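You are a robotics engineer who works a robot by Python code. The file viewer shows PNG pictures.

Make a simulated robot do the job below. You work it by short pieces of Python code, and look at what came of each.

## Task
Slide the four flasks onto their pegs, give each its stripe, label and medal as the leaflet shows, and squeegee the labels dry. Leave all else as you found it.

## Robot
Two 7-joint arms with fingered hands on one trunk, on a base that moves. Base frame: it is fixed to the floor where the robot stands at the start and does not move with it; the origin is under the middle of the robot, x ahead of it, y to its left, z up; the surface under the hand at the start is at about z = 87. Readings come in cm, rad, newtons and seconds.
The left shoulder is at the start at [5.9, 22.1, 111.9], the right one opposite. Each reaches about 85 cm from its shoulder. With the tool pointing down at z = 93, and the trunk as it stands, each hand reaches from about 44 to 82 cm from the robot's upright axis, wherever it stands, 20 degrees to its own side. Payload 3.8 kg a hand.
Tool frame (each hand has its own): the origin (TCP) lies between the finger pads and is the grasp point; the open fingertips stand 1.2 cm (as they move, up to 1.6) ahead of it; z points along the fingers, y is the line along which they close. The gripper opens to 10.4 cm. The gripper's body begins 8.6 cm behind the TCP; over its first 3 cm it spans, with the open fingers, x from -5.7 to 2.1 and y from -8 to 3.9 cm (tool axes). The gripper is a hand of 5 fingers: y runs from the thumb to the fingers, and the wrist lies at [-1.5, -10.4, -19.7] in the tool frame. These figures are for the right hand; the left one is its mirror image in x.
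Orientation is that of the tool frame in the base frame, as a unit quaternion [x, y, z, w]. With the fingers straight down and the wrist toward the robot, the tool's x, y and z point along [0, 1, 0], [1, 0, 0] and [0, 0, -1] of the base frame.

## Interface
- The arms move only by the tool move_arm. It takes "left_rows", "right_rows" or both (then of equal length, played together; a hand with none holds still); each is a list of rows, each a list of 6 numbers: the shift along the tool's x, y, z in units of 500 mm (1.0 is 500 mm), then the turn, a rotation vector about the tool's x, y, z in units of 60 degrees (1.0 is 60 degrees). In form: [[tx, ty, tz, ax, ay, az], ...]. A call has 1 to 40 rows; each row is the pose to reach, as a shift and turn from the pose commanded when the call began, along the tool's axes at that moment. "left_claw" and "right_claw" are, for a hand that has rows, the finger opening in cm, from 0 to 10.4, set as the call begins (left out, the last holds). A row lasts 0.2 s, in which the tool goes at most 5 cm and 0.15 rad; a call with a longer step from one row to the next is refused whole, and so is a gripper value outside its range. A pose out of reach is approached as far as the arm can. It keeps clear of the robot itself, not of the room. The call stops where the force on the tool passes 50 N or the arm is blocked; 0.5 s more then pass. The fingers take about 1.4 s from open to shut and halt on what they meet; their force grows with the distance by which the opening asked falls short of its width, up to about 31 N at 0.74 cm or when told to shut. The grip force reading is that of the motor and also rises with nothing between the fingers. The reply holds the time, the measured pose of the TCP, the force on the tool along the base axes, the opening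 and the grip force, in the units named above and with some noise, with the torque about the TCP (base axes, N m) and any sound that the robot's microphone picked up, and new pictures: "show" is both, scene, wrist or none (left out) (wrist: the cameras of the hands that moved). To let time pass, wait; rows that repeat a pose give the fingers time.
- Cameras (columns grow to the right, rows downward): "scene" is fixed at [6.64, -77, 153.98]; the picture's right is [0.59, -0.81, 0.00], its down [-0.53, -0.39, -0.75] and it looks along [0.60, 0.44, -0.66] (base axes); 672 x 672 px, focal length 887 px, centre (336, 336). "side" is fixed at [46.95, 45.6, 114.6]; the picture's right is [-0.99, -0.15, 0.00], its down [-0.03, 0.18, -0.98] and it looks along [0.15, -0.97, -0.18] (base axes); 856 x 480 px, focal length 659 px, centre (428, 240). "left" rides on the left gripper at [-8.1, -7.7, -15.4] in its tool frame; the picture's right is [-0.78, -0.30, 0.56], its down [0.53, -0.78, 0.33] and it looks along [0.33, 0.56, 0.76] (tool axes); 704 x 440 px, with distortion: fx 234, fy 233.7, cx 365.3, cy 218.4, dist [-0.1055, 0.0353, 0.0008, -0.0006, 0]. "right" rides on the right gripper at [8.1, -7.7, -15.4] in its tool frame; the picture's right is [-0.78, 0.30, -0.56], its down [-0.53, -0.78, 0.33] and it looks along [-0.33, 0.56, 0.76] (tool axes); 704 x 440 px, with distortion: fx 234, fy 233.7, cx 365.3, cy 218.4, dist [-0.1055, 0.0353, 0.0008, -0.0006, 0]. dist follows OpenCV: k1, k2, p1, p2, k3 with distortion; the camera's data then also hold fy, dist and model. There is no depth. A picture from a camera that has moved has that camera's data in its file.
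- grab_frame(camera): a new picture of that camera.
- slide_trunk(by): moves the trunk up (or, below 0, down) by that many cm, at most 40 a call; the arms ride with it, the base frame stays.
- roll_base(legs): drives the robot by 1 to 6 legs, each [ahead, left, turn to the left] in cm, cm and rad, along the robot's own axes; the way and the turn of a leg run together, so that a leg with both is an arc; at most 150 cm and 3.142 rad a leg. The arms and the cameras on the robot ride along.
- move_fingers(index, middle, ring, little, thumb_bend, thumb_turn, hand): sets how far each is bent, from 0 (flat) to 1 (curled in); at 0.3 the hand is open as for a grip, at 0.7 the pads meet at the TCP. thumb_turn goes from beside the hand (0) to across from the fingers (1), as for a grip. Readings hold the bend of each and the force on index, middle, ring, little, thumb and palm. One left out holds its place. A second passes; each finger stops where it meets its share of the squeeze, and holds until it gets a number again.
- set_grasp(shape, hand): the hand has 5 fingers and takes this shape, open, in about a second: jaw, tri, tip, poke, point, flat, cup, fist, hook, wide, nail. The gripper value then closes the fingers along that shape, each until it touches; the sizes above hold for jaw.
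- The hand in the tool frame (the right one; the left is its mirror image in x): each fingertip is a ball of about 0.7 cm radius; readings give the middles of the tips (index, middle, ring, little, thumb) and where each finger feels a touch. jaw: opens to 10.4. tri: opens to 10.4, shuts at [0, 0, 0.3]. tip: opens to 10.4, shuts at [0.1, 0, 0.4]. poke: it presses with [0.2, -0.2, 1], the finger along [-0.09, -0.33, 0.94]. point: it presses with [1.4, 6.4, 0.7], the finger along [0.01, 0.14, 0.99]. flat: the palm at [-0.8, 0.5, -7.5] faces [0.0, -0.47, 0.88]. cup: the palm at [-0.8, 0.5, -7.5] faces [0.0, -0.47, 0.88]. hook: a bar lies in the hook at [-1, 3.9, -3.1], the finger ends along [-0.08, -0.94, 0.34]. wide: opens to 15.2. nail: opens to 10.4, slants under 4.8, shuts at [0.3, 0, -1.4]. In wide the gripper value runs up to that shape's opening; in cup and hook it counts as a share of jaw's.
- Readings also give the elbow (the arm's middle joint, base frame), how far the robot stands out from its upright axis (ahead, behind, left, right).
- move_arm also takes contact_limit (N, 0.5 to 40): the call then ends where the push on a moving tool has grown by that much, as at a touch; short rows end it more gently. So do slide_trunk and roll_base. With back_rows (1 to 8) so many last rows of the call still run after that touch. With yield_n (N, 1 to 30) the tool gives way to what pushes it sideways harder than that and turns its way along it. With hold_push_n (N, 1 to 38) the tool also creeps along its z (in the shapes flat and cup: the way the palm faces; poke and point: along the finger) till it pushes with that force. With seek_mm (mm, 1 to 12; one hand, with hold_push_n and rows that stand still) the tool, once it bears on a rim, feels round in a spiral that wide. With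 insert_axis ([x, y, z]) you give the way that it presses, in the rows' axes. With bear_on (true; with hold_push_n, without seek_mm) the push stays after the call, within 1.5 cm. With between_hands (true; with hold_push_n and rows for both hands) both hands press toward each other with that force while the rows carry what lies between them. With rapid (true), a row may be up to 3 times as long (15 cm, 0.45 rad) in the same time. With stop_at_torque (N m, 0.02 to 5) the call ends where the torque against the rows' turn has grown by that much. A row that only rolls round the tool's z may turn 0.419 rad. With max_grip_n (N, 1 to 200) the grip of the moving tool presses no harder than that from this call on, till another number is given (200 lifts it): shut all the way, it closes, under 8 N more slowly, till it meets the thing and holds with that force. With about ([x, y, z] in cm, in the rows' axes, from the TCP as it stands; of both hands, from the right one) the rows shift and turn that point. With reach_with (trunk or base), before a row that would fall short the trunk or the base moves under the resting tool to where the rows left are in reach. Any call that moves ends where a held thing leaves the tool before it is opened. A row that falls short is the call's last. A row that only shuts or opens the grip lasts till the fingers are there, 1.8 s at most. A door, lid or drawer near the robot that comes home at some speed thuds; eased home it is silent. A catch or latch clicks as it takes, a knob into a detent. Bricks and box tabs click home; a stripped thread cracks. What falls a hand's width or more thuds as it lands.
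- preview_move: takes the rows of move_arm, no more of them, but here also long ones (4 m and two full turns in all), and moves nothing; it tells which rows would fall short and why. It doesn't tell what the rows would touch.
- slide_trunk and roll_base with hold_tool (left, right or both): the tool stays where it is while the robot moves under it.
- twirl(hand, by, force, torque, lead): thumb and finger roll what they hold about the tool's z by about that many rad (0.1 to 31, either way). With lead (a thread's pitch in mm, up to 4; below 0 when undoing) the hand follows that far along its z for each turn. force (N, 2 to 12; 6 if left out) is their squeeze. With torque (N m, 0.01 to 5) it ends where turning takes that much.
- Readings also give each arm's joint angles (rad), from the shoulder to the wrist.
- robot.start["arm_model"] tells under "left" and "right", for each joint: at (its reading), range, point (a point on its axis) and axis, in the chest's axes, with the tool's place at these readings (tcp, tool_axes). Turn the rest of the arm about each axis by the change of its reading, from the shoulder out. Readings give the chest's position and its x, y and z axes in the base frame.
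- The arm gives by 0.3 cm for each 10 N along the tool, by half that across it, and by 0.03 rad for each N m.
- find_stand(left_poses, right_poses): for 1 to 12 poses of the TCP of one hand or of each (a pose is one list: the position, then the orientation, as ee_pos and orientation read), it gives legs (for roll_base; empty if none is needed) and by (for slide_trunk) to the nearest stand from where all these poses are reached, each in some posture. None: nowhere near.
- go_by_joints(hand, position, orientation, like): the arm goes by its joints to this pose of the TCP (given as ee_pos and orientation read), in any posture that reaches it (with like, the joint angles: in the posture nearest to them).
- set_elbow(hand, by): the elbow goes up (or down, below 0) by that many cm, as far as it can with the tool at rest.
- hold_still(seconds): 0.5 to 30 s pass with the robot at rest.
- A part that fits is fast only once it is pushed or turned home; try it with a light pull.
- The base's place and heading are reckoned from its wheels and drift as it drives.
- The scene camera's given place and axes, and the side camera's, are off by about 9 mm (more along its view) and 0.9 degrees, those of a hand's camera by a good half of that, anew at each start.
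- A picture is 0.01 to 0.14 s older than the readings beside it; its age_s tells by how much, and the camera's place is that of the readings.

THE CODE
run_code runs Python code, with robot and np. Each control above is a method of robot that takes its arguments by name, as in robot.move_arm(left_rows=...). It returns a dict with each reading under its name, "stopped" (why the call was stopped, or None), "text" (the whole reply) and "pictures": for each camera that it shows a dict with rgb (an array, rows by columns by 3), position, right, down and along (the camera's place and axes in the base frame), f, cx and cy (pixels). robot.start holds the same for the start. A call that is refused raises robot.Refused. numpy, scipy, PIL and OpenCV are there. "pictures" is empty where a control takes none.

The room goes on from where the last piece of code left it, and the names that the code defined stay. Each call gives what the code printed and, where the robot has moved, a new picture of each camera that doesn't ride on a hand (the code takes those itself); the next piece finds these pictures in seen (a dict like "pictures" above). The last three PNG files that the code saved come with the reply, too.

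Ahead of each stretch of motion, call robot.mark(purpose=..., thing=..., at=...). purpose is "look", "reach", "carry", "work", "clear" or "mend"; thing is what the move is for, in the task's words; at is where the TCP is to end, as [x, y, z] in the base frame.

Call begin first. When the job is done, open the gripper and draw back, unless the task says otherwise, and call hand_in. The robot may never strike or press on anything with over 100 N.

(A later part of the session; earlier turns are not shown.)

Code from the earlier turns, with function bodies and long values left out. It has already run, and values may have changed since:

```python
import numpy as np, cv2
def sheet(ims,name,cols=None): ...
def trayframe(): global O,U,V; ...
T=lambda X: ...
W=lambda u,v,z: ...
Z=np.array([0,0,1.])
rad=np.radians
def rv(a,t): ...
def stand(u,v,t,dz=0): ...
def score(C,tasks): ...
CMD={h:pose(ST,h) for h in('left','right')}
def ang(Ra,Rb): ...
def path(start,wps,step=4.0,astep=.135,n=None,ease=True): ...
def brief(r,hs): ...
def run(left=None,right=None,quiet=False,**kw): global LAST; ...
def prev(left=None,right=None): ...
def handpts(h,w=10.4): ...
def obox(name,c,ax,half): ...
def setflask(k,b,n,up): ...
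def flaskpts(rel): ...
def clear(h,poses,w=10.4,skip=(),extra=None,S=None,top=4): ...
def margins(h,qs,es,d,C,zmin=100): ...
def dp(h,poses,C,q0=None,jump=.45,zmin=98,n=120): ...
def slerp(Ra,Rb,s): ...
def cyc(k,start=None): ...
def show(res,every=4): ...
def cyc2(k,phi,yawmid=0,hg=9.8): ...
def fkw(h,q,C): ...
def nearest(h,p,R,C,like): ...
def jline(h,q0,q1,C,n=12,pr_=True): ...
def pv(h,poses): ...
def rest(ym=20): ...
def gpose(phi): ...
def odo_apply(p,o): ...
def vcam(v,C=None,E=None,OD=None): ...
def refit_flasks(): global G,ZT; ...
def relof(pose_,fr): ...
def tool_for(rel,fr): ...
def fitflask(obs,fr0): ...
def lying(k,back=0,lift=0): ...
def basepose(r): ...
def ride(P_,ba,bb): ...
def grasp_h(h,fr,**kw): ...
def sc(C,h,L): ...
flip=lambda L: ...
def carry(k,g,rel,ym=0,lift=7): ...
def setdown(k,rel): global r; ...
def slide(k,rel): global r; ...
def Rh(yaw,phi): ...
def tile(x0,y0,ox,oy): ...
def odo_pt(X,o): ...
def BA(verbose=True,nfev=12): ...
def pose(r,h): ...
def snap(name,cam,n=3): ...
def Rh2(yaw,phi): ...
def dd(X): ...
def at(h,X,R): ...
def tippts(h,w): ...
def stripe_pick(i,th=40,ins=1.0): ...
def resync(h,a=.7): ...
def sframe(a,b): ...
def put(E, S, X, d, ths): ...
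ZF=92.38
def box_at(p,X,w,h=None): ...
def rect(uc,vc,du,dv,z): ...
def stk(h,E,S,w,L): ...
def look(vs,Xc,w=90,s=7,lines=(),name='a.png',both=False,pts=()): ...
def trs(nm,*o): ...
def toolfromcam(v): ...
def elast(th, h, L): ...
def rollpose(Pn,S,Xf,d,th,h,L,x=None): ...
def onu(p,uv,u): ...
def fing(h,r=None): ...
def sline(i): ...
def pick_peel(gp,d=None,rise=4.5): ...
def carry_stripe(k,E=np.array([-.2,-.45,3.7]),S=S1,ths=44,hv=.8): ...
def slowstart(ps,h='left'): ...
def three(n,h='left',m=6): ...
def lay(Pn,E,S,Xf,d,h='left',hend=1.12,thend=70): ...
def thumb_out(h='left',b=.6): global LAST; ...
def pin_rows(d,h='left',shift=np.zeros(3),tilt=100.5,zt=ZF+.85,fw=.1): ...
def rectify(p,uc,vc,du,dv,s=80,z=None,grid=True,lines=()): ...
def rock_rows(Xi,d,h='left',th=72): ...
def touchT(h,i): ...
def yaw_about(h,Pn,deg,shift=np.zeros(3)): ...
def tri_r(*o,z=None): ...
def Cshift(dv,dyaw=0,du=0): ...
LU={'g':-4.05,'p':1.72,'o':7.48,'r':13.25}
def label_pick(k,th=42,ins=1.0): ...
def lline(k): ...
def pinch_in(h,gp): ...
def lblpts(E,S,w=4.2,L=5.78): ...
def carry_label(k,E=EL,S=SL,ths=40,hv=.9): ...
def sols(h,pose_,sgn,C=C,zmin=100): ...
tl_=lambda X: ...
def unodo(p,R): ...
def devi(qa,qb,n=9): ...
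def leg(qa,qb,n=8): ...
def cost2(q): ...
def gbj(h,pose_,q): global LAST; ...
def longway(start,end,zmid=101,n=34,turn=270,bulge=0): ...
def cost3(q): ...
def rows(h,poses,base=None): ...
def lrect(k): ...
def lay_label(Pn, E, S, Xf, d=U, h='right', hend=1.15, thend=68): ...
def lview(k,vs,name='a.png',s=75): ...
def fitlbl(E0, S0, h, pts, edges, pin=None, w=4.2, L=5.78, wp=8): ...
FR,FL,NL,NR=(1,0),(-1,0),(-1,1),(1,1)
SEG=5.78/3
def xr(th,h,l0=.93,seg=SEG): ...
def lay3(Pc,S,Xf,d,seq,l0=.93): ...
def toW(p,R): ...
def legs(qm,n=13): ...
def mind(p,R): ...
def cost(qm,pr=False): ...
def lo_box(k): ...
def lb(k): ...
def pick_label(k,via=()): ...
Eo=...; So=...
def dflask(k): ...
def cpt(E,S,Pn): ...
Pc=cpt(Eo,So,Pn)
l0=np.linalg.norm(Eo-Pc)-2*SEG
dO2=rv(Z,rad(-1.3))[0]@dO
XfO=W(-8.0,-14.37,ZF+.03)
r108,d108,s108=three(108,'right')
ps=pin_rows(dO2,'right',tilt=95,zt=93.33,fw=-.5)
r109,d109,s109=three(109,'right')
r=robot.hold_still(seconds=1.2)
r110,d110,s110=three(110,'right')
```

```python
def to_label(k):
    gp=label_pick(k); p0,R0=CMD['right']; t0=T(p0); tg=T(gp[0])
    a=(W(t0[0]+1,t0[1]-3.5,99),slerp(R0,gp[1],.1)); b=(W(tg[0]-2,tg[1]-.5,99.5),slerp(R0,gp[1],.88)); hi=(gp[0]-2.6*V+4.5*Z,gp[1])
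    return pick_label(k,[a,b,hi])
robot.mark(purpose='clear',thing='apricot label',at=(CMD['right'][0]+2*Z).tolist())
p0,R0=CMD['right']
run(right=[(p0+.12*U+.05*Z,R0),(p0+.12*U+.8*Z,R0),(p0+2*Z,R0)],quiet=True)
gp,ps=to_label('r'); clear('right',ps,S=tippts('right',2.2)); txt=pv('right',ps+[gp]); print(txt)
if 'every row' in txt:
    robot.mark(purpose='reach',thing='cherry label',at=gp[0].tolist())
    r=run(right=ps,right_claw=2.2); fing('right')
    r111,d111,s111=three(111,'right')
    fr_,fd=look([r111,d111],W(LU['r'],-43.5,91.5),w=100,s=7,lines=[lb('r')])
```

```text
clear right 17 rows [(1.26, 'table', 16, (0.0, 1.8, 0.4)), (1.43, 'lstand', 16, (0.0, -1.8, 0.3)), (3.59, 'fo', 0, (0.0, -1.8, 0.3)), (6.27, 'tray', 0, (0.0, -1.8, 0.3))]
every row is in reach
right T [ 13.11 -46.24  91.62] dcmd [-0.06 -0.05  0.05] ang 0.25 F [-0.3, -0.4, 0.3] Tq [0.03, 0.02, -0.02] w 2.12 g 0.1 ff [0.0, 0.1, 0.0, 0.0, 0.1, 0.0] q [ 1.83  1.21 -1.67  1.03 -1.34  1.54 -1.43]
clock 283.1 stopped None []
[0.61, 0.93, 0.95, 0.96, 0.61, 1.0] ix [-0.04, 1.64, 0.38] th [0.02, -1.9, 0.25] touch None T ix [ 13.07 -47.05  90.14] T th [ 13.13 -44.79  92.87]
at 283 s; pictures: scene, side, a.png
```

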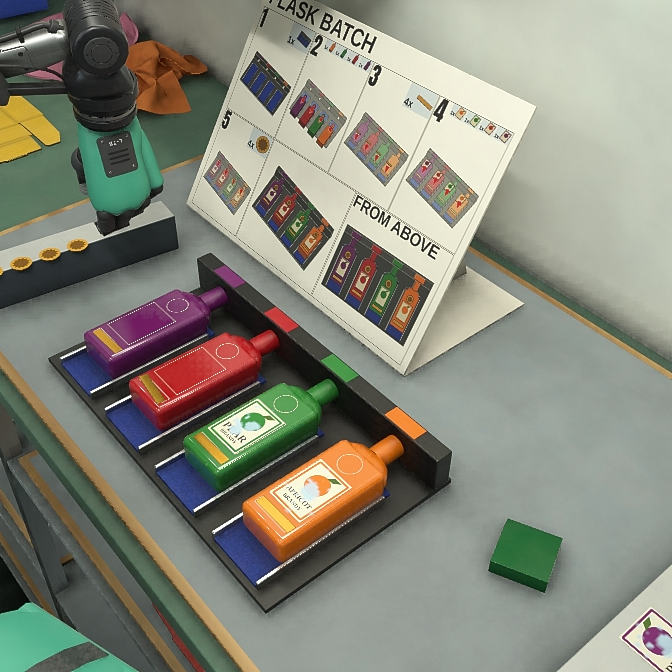

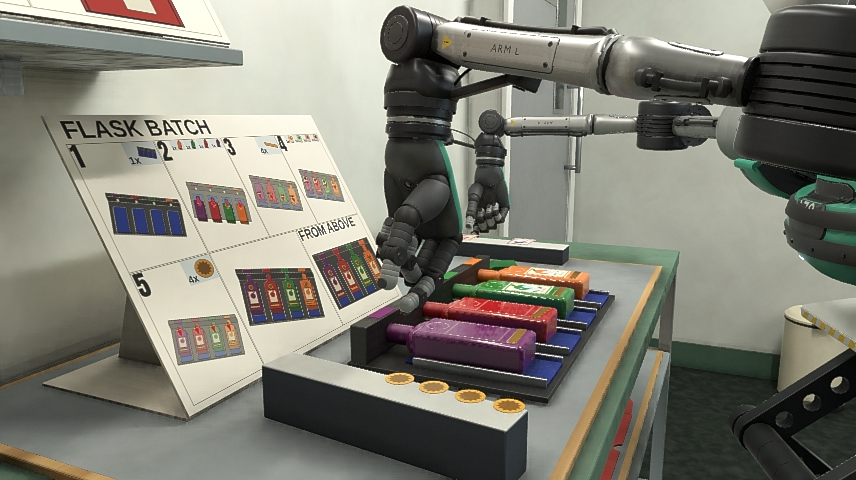

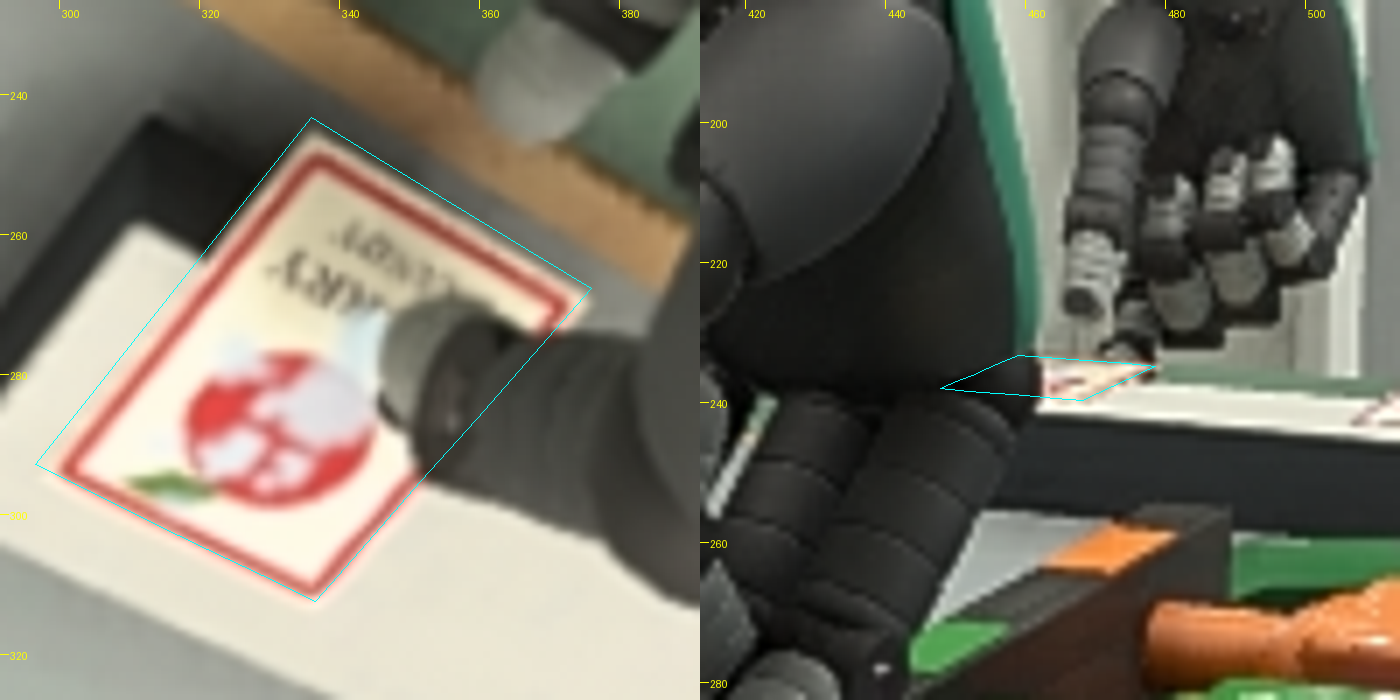

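```python
r=pinch_in('right',gp); brief(r,['right'])
if r.get('right_touch') and r['right_touch'][0] is not None:
    resync('right',.5)
    EL2=Eo+.25*So[:,2]; SL2=So
    ps,tp=carry_label('r',E=EL2,S=SL2,ths=42,hv=.7)
    if 'every row' in pv('right',ps):
        robot.mark(purpose='carry',thing='cherry label',at=tp[0].tolist())
        r=run(right=ps); fing('right')
        r112,d112,s112=three(112,'right')
        fr_,fd,fs_=look([r112,d112,s112],W(-9.4,4.85,94.6),w=100,s=6,lines=[stk('right',EL2,SL2,4.2,5.78)],both=True)
```

```text
right T [ 13.26 -44.83  91.36] dcmd [0.12 0.02 0.09] ang 0.15 F [-1.7, -0.7, 0.3] Tq [0.04, 0.01, 0.0] w 0.01 g 6.3 ff [1.1, 0.1, 0.0, 0.0, 4.3, 0.0] q [ 1.82  1.2  -1.67  1.05 -1.34  1.52 -1.4 ]
clock 285.2 stopped None []
[0.7, 0.94, 0.96, 0.97, 0.68, 1.0] ix [0.25, 0.29, 0.43] th [0.03, -0.94, 0.3] touch [[0.25, -0.3, 0.2], None, None, None, [-0.06, -0.36, 0.5]] T ix [ 13.51 -44.7   90.86] T th [ 13.29 -43.98  91.86]
right T [ 13.26 -44.83  91.36] dcmd [0.12 0.02 0.09] ang 0.15 F [-1.7, -0.7, 0.3] Tq [0.04, 0.01, 0.0] w 0.01 g 6.3 ff [1.1, 0.1, 0.0, 0.0, 4.3, 0.0] q [ 1.82  1.2  -1.67  1.05 -1.34  1.52 -1.4 ]
clock 285.2 stopped None []
clear right 16 rows [(0.71, 'fr', 15, (-2.0, -0.4, 5.2)), (2.47, 'wall', 9, (2.2, -0.6, 5.2)), (2.51, 'fg', 13, (2.2, -0.6, 5.2)), (3.39, 'tray', 15, (-2.0, -0.4, 5.2))]
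20 every row is in reach
right T [-11.42   4.98  96.41] dcmd [ 0.05 -0.01 -0.24] ang 0.38 F [-0.1, 0.3, -0.2] Tq [-0.01, 0.01, -0.01] w 0.01 g 5.2 ff [6.0, 0.0, 0.0, 0.0, 5.6, 0.0] q [ 2.03  0.13 -1.69  1.54 -1.38  1.48  1.78]
clock 289.8 stopped None []
[0.7, 1.0, 1.0, 1.0, 0.69, 1.0] ix [0.27, 0.07, 0.29] th [0.06, -0.91, 0.23] touch [[0.19, -0.29, 0.33], None, None, None, [0.06, -0.33, 0.27]] T ix [-11.29   4.71  96.14] T th [-10.6    4.86  96.85]
at 290 s; pictures: scene, side, a.png
```

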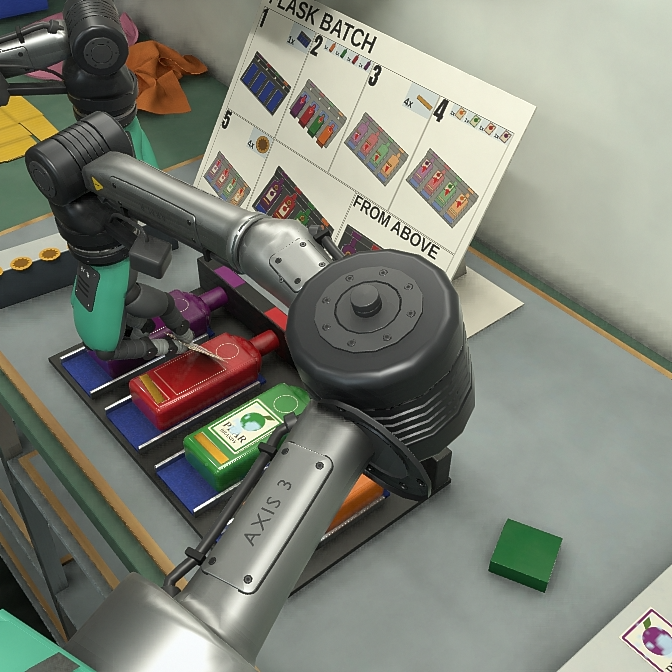

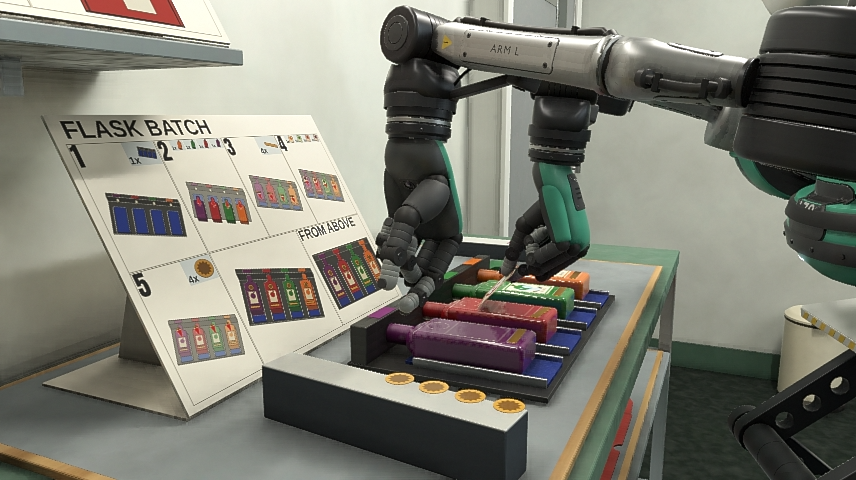

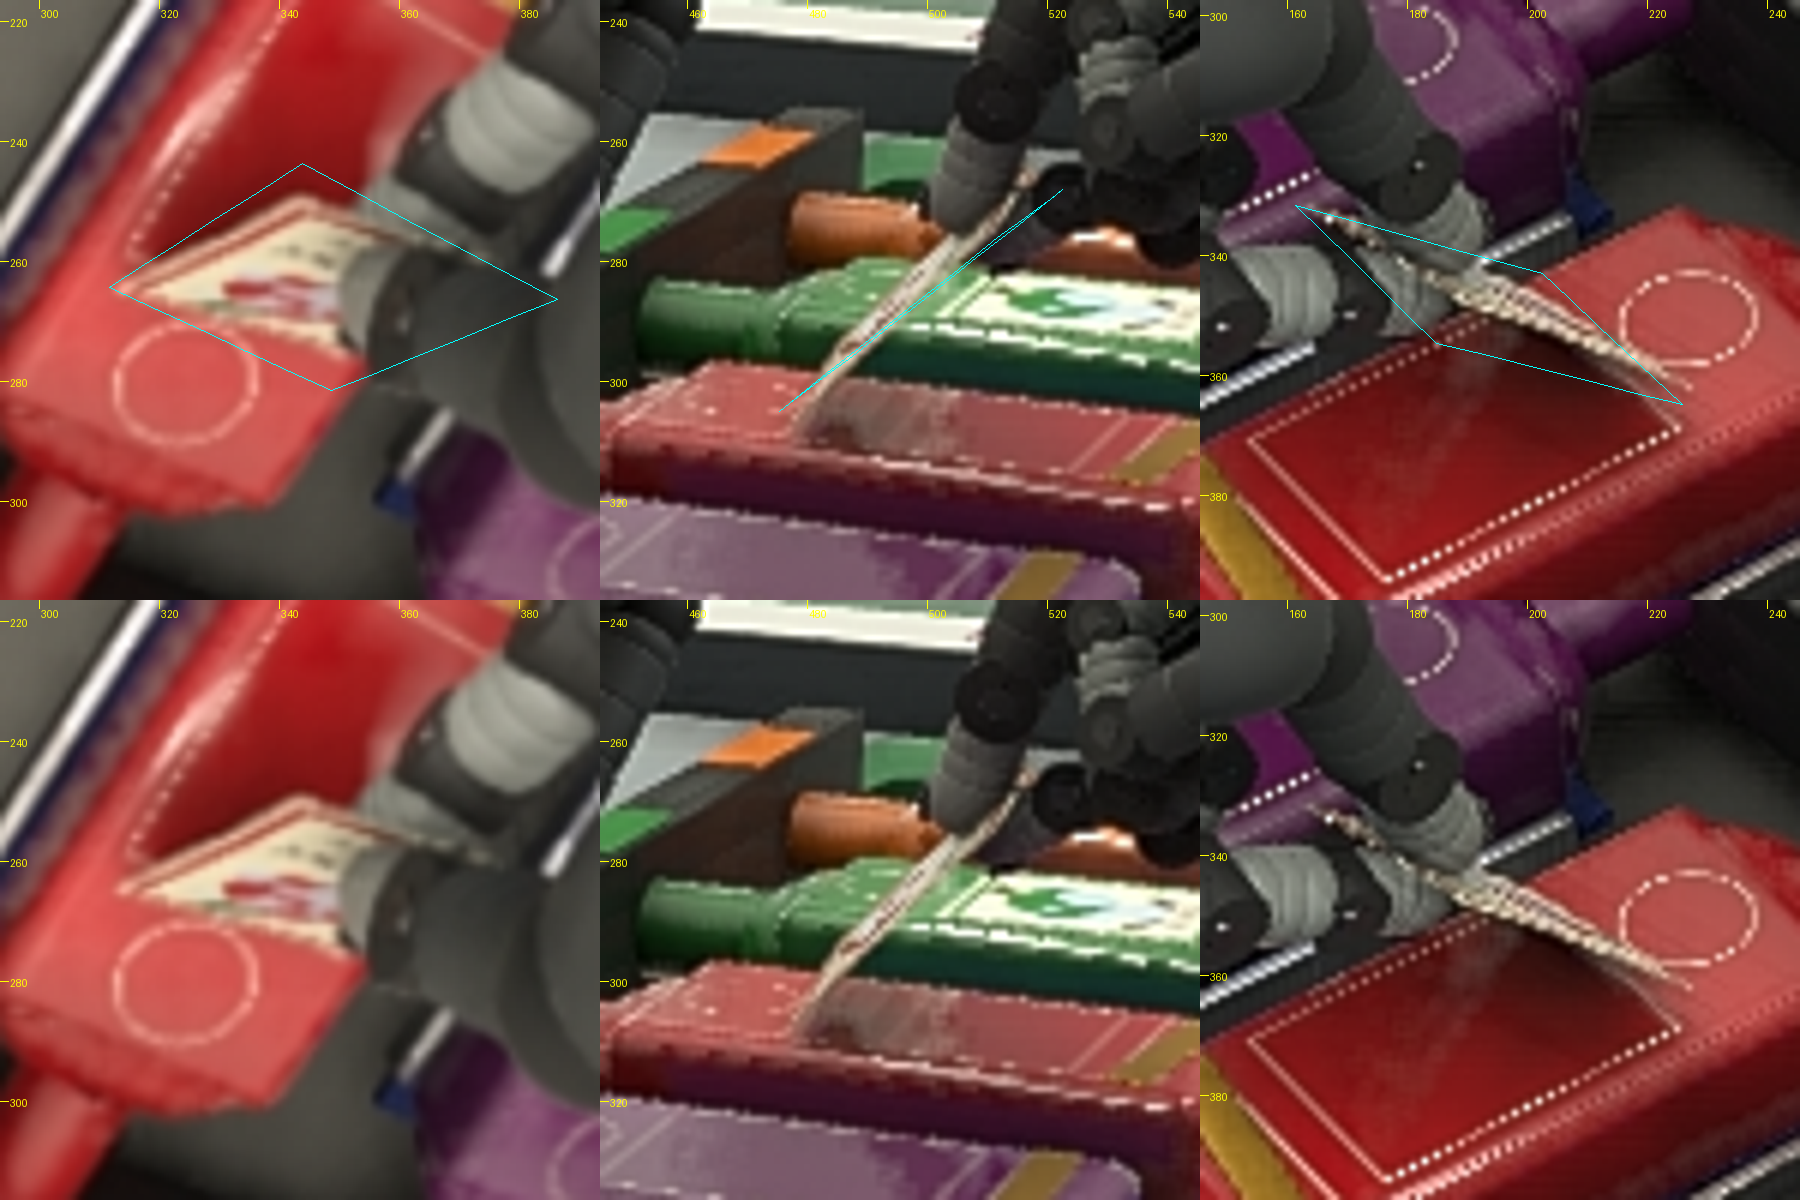

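```python
Pn=np.array([.13,-.31,.3])
Er,Sr=fitlbl(EL2,SL2,'right',[(r112,fr_(113,893),FR),(r112,fr_(303,793),NR),(s112,fs_(1692,989),FR),(s112,fs_(1311,805),NL),(d112,fd(799,1030),FL),(d112,fd(1030,770),NR)],
  [(r112,fr_(487,858),(NR,NL)),(r112,fr_(340,957),(FR,FL)),(s112,fs_(1545,887),(FL,FR)),(d112,fd(905,920),(FL,NL)),(d112,fd(880,895),(FR,NR))],pin=Pn)
print('pinch to far',(Er-Pn)@Sr[:,2],'side',(Pn-Er)@Sr[:,0])
look([r112,d112,s112],W(-9.4,4.85,94.6),w=100,s=6,lines=[stk('right',Er,Sr,4.2,5.78)]);
```

```text
res [-1.2  1.3 -1.2  1.7 -0.5  0.6 -3.   0.6 -1.1 -0.7  2.4 -0.3 -1.9 -2.1 -2.  -0.6 -2.6 -0.9  0.   0.  -0.  -0.1  0.  -0.1]
E [ 0.09 -0.42  5.21] b [ 0.98 -0.21 -0.01] a [ 0.   -0.05  1.  ]
[[-7.43, 2.73, 93.06], [-7.82, 6.89, 92.58], [-11.89, 6.98, 96.69], [-11.5, 2.82, 97.16]]
pinch to far 4.9071863089364465 side 0.0766649846301003
at 290 s; pictures: a.png
```

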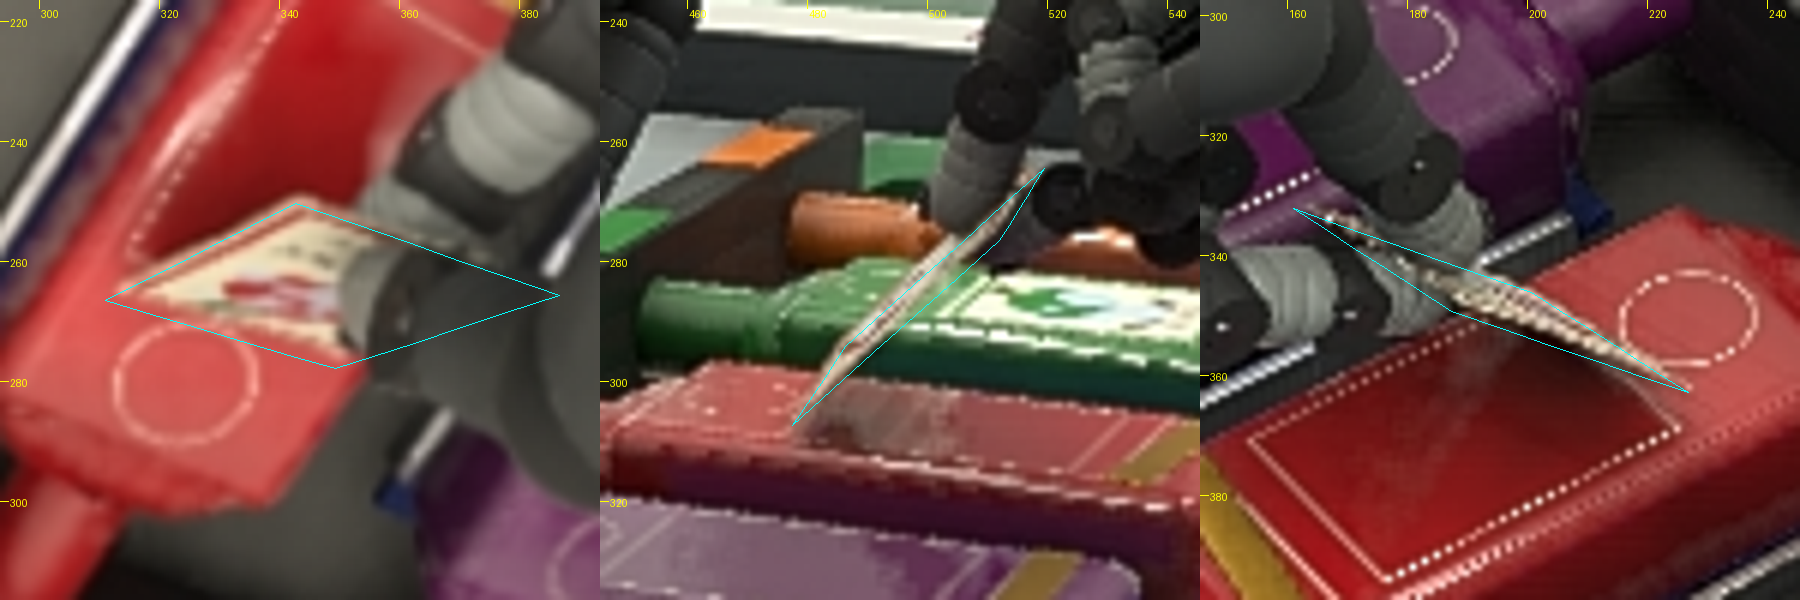

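```python
dR_=dflask('r'); XfR=W(-7.85,4.85,ZF+.03); Pc=cpt(Er,Sr,Pn); l0=np.linalg.norm(Er-Pc)-2*SEG; print(l0)
ps=lay3(Pc,Sr,XfR,dR_,[(45,3.75),(45,3.35),(47,2.9),(50.5,2.5),(54,2.25)],l0)
p0,R0=CMD['right']; ps=[((p0+ps[0][0])/2+.1*Z,slerp(R0,ps[0][1],.5))]+ps
print([T(x[0]).round(2).tolist() for x in ps]); txt=pv('right',ps); print(txt)
print(pv('right',ps+lay3(Pc,Sr,XfR,dR_,[(60,1.7),(68,1.3),(80,1.3),(92,1.3)],l0)))
r=run(right=ps); fing('right')
r113,d113,s113=three(113,'right')
sheet([rectify(p,-9.6,4.85,11,7,80) for p in (r113,s113)],'b.png')
```

```text
1.053852975603113
[[-11.56, 4.97, 96.56], [-11.65, 4.97, 96.28], [-11.76, 4.97, 95.88], [-12.1, 4.97, 95.44], [-12.29, 4.97, 95.06], [-12.34, 4.97, 94.83]]
every row is in reach
every row is in reach
right T [-12.35   4.99  94.59] dcmd [-0.    0.02 -0.24] ang 0.13 F [-0.4, -0.5, -0.3] Tq [0.02, -0.02, 0.0] w 0.01 g 5.8 ff [6.0, 0.0, 0.0, 0.1, 5.6, 0.0] q [ 1.95  0.2  -1.66  1.56 -1.33  1.4   1.83]
clock 291.5 stopped None []
[0.7, 1.0, 1.0, 1.0, 0.69, 1.0] ix [0.27, 0.07, 0.29] th [0.06, -0.91, 0.23] touch [[0.22, -0.35, 0.22], None, None, None, [0.15, -0.46, 0.31]] T ix [-12.29   4.74  94.28] T th [-11.49   4.74  94.88]
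at 291 s; pictures: scene, side, b.png
```

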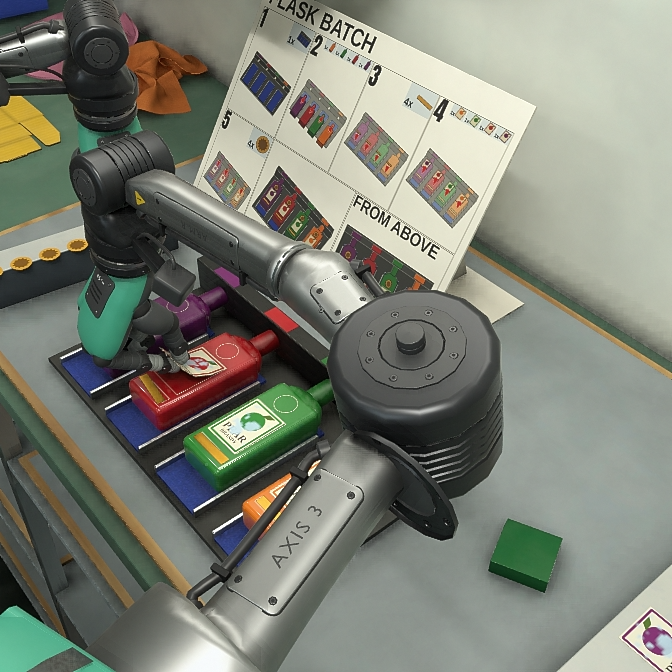

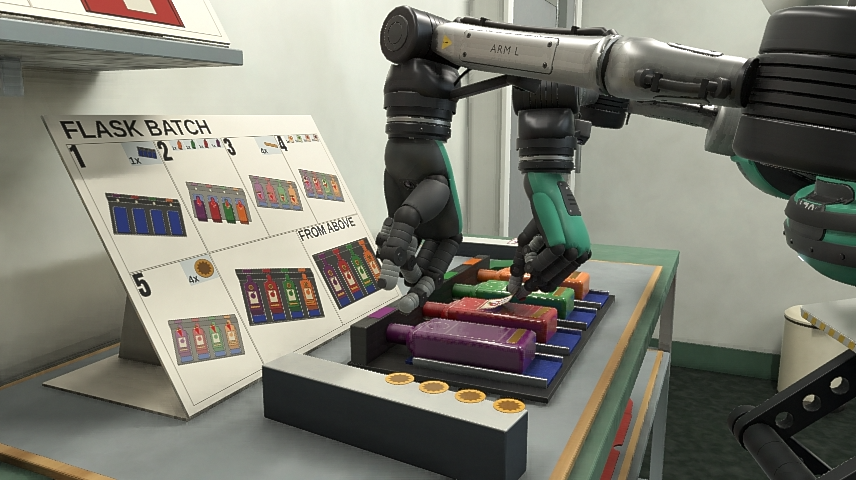

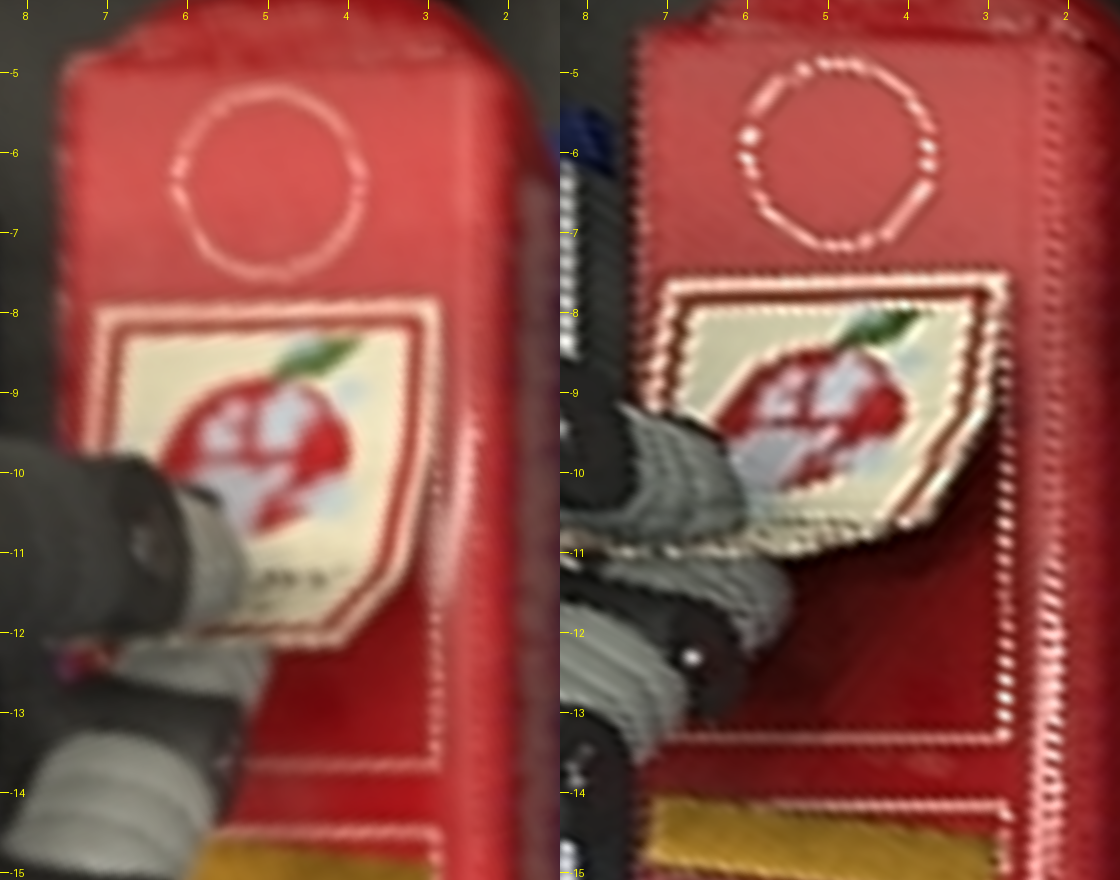

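```python
p0,R0=CMD['right']; CMD['right']=(p0-.22*Z,R0)
dR2=rv(Z,rad(-1.9))[0]@dR_; XfR=W(-7.89,4.83,ZF+.03)
ps=lay3(Pc,Sr,XfR,dR2,[(55,2.05),(57,1.92)],l0)
r=run(right=ps); fing('right')
r114,d114,s114=three(114,'right')
sheet([rectify(p,-9.6,4.85,11,7,80) for p in (r114,s114)],'b.png')
```

```text
right T [-12.32   5.09  94.5 ] dcmd [ 0.1  -0.04 -0.01] ang 0.25 F [-0.1, 0.8, 0.6] Tq [0.02, -0.04, 0.0] w 0.01 g 6.3 ff [5.9, 0.1, 0.0, 0.1, 5.5, 0.0] q [ 1.93  0.2  -1.64  1.52 -1.29  1.41  1.84]
clock 292.2 stopped None []
[0.7, 1.0, 1.0, 1.0, 0.69, 1.0] ix [0.27, 0.07, 0.29] th [0.06, -0.91, 0.23] touch [[0.16, -0.32, 0.3], None, None, None, [0.14, -0.33, 0.27]] T ix [-12.29   4.84  94.19] T th [-11.46   4.81  94.74]
at 292 s; pictures: scene, side, b.png
```

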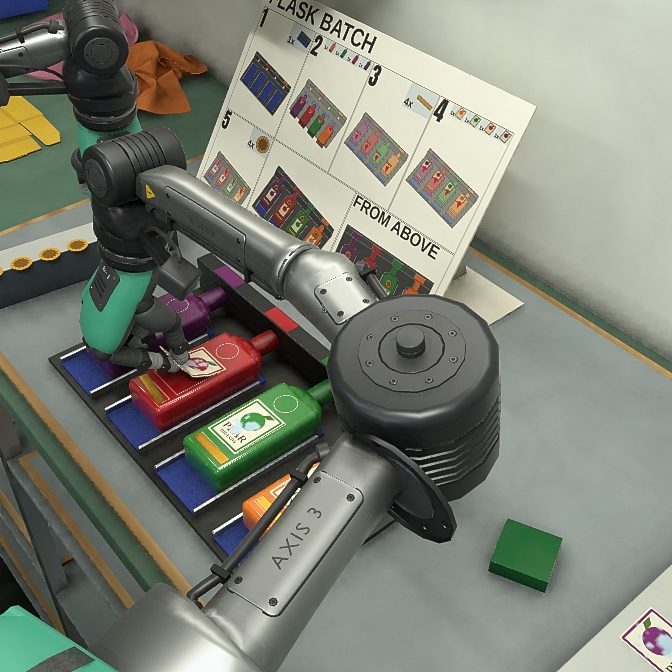

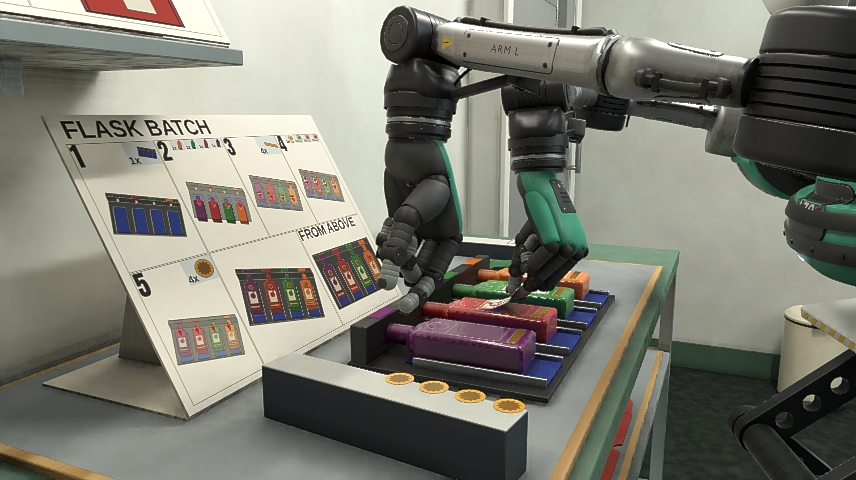

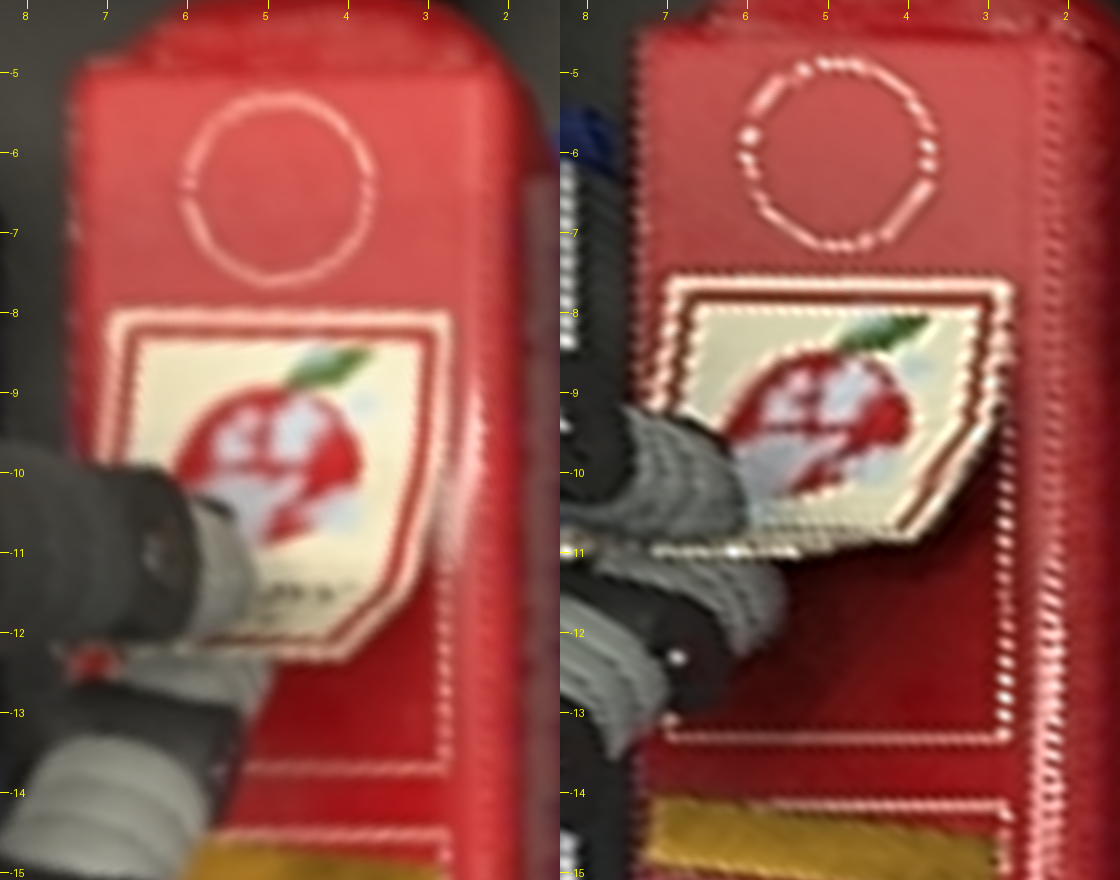

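```python
dR2=rv(Z,rad(-1.5))[0]@dR_
ps=lay3(Pc,Sr,XfR-.02*U,dR2,[(61,1.68),(65,1.48),(68.5,1.36)],l0)
r=run(right=ps); fing('right')
robot.mark(purpose='work',thing='cherry label: pin it with the thumb',at=CMD['right'][0].tolist())
r=thumb_out('right',.55)
r115,d115,s115=three(115,'right')
sheet([rectify(p,-9.6,4.85,11,7,80) for p in (r115,s115)],'b.png')
ps=pin_rows(dR2,'right',tilt=95,zt=93.33,fw=-.45); print(pv('right',ps))
```

```text
right T [-12.33   4.98  93.87] dcmd [ 0.01 -0.09 -0.14] ang 0.32 F [0.4, -0.5, 1.0] Tq [-0.01, 0.03, -0.03] w 0.01 g 6.3 ff [5.8, 0.0, 0.0, 0.0, 5.6, 0.0] q [ 1.85  0.2  -1.59  1.38 -1.15  1.47  1.71]
clock 293.3 stopped None []
[0.7, 1.0, 1.0, 1.0, 0.69, 1.0] ix [0.27, 0.07, 0.29] th [0.06, -0.91, 0.23] touch [[0.21, -0.36, 0.33], None, None, None, [0.13, -0.35, 0.3]] T ix [-12.37   4.73  93.55] T th [-11.44   4.71  93.93]
[0.71, 1.0, 1.0, 1.0, 0.58, 1.0] ix [0.27, 0.07, 0.29] th [-0.23, -2.6, 0.38] touch [[0.11, -0.36, 0.27], None, None, None, None] T ix [-12.37   4.71  93.55] T th [-9.77  4.57 94.33]
dz -0.03 index [-12.84   4.83  93.66] thumb [-10.15   4.69  93.33]
every row is in reach
at 295 s; pictures: scene, side, b.png
```

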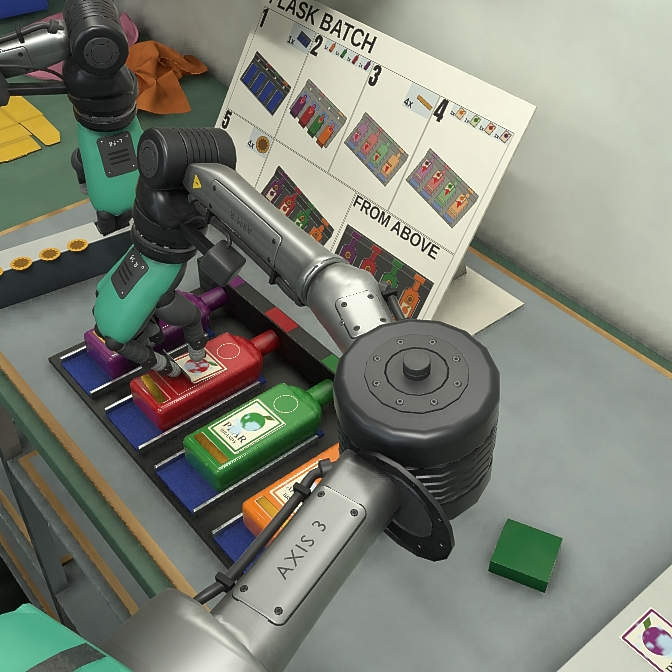

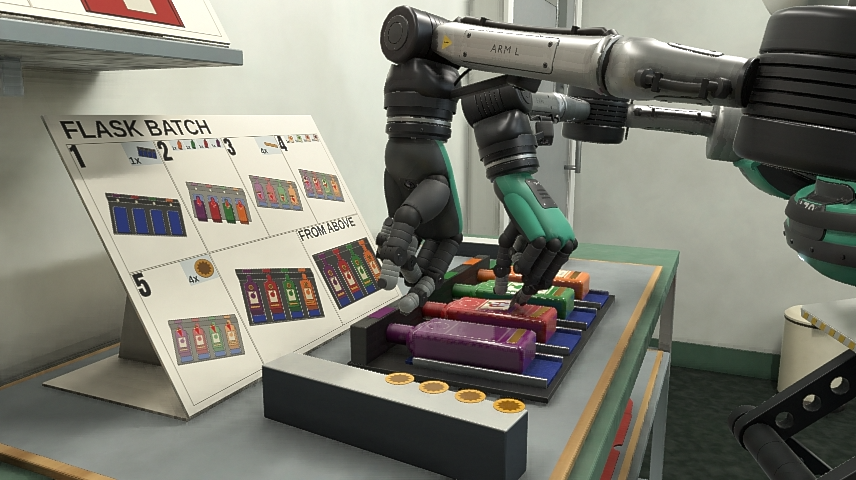

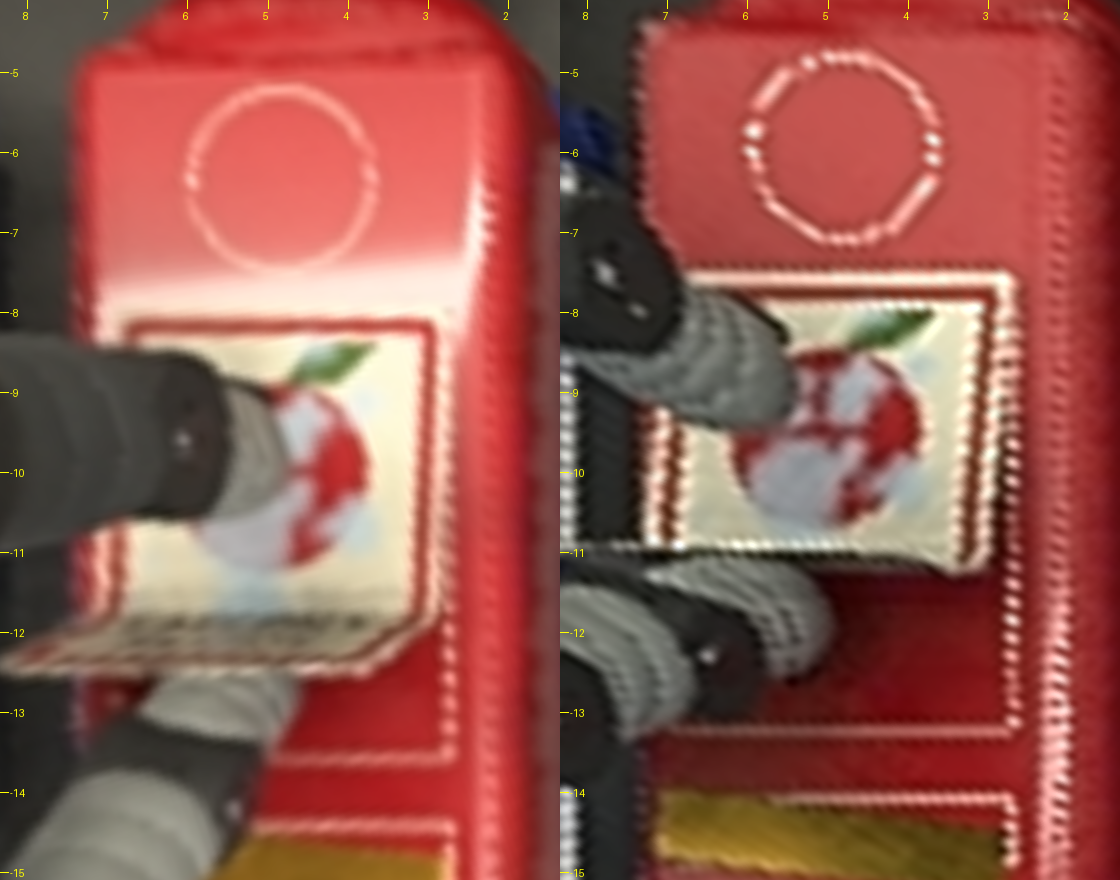

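```python
ps=pin_rows(dR2,'right',tilt=95,zt=93.38,fw=-.42)
ps.append((ps[-1][0]-.25*Z,ps[-1][1]))
r=run(right=ps); fing('right'); print(touchT('right',0),touchT('right',4))
r116,d116,s116=three(116,'right')
sheet([rectify(p,-9.6,4.85,11,7,80) for p in (r116,s116)],'a.png')
if r['right_finger forces'][4]>2 and r['right_finger forces'][0]<1.5:
    r=robot.move_fingers(index=.5,hand='right'); LAST=r; fing('right')
    r=robot.hold_still(seconds=1.2); LAST=r; fing('right'); brief(r,['right'])
    r117,d117,s117=three(117,'right')
    sheet([rectify(p,-10.6,4.85,13,7,70) for p in (r117,s117)],'b.png')
```

```text
dz 0.02 index [-12.81   4.83  93.71] thumb [-10.12   4.69  93.38]
right T [-12.6    5.06  93.85] dcmd [ 0.06 -0.03  0.11] ang 0.14 F [1.0, -0.6, 3.0] Tq [-0.04, -0.12, 0.04] w 1.4 g 2.0 ff [0.5, 0.1, 0.0, 0.1, 3.7, 0.0] q [ 1.72  0.12 -1.49  1.02 -0.9   1.68  1.53]
clock 296.3 stopped None []
[0.71, 1.0, 1.0, 1.0, 0.58, 1.0] ix [0.27, 0.07, 0.29] th [-0.17, -2.74, 0.19] touch [[0.19, -0.23, -0.53], None, None, None, [0.26, -3.04, 1.05]] T ix [-12.75   4.82  93.57] T th [-9.92  4.59 93.42]
[-12.37   4.82  94.36] [-9.8   4.12 92.53]
[0.7, 1.0, 1.0, 1.0, 0.55, 1.0] ix [0.24, 0.49, 0.38] th [-0.07, -3.06, 0.32] touch [None, None, None, None, [0.3, -3.45, 1.15]] T ix [-13.18   4.93  93.49] T th [-9.67  4.4  93.25]
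[0.63, 1.0, 1.0, 1.0, 0.55, 1.0] ix [0.23, 1.36, 0.49] th [-0.05, -2.85, 0.32] touch [None, None, None, None, [0.25, -3.33, 1.18]] T ix [-14.01   5.11  93.44] T th [-9.86  4.4  93.24]
right T [-12.6    5.01  93.81] dcmd [ 0.04 -0.08  0.07] ang 0.09 F [-1.3, 0.3, 1.6] Tq [-0.04, -0.08, -0.02] w 2.79 g 1.1 ff [0.0, 0.0, 0.0, 0.0, 2.0, 0.0] q [ 1.72  0.12 -1.49  1.02 -0.9   1.68  1.53]
clock 298.9 stopped None []
at 299 s; pictures: scene, side, a.png, b.png
```

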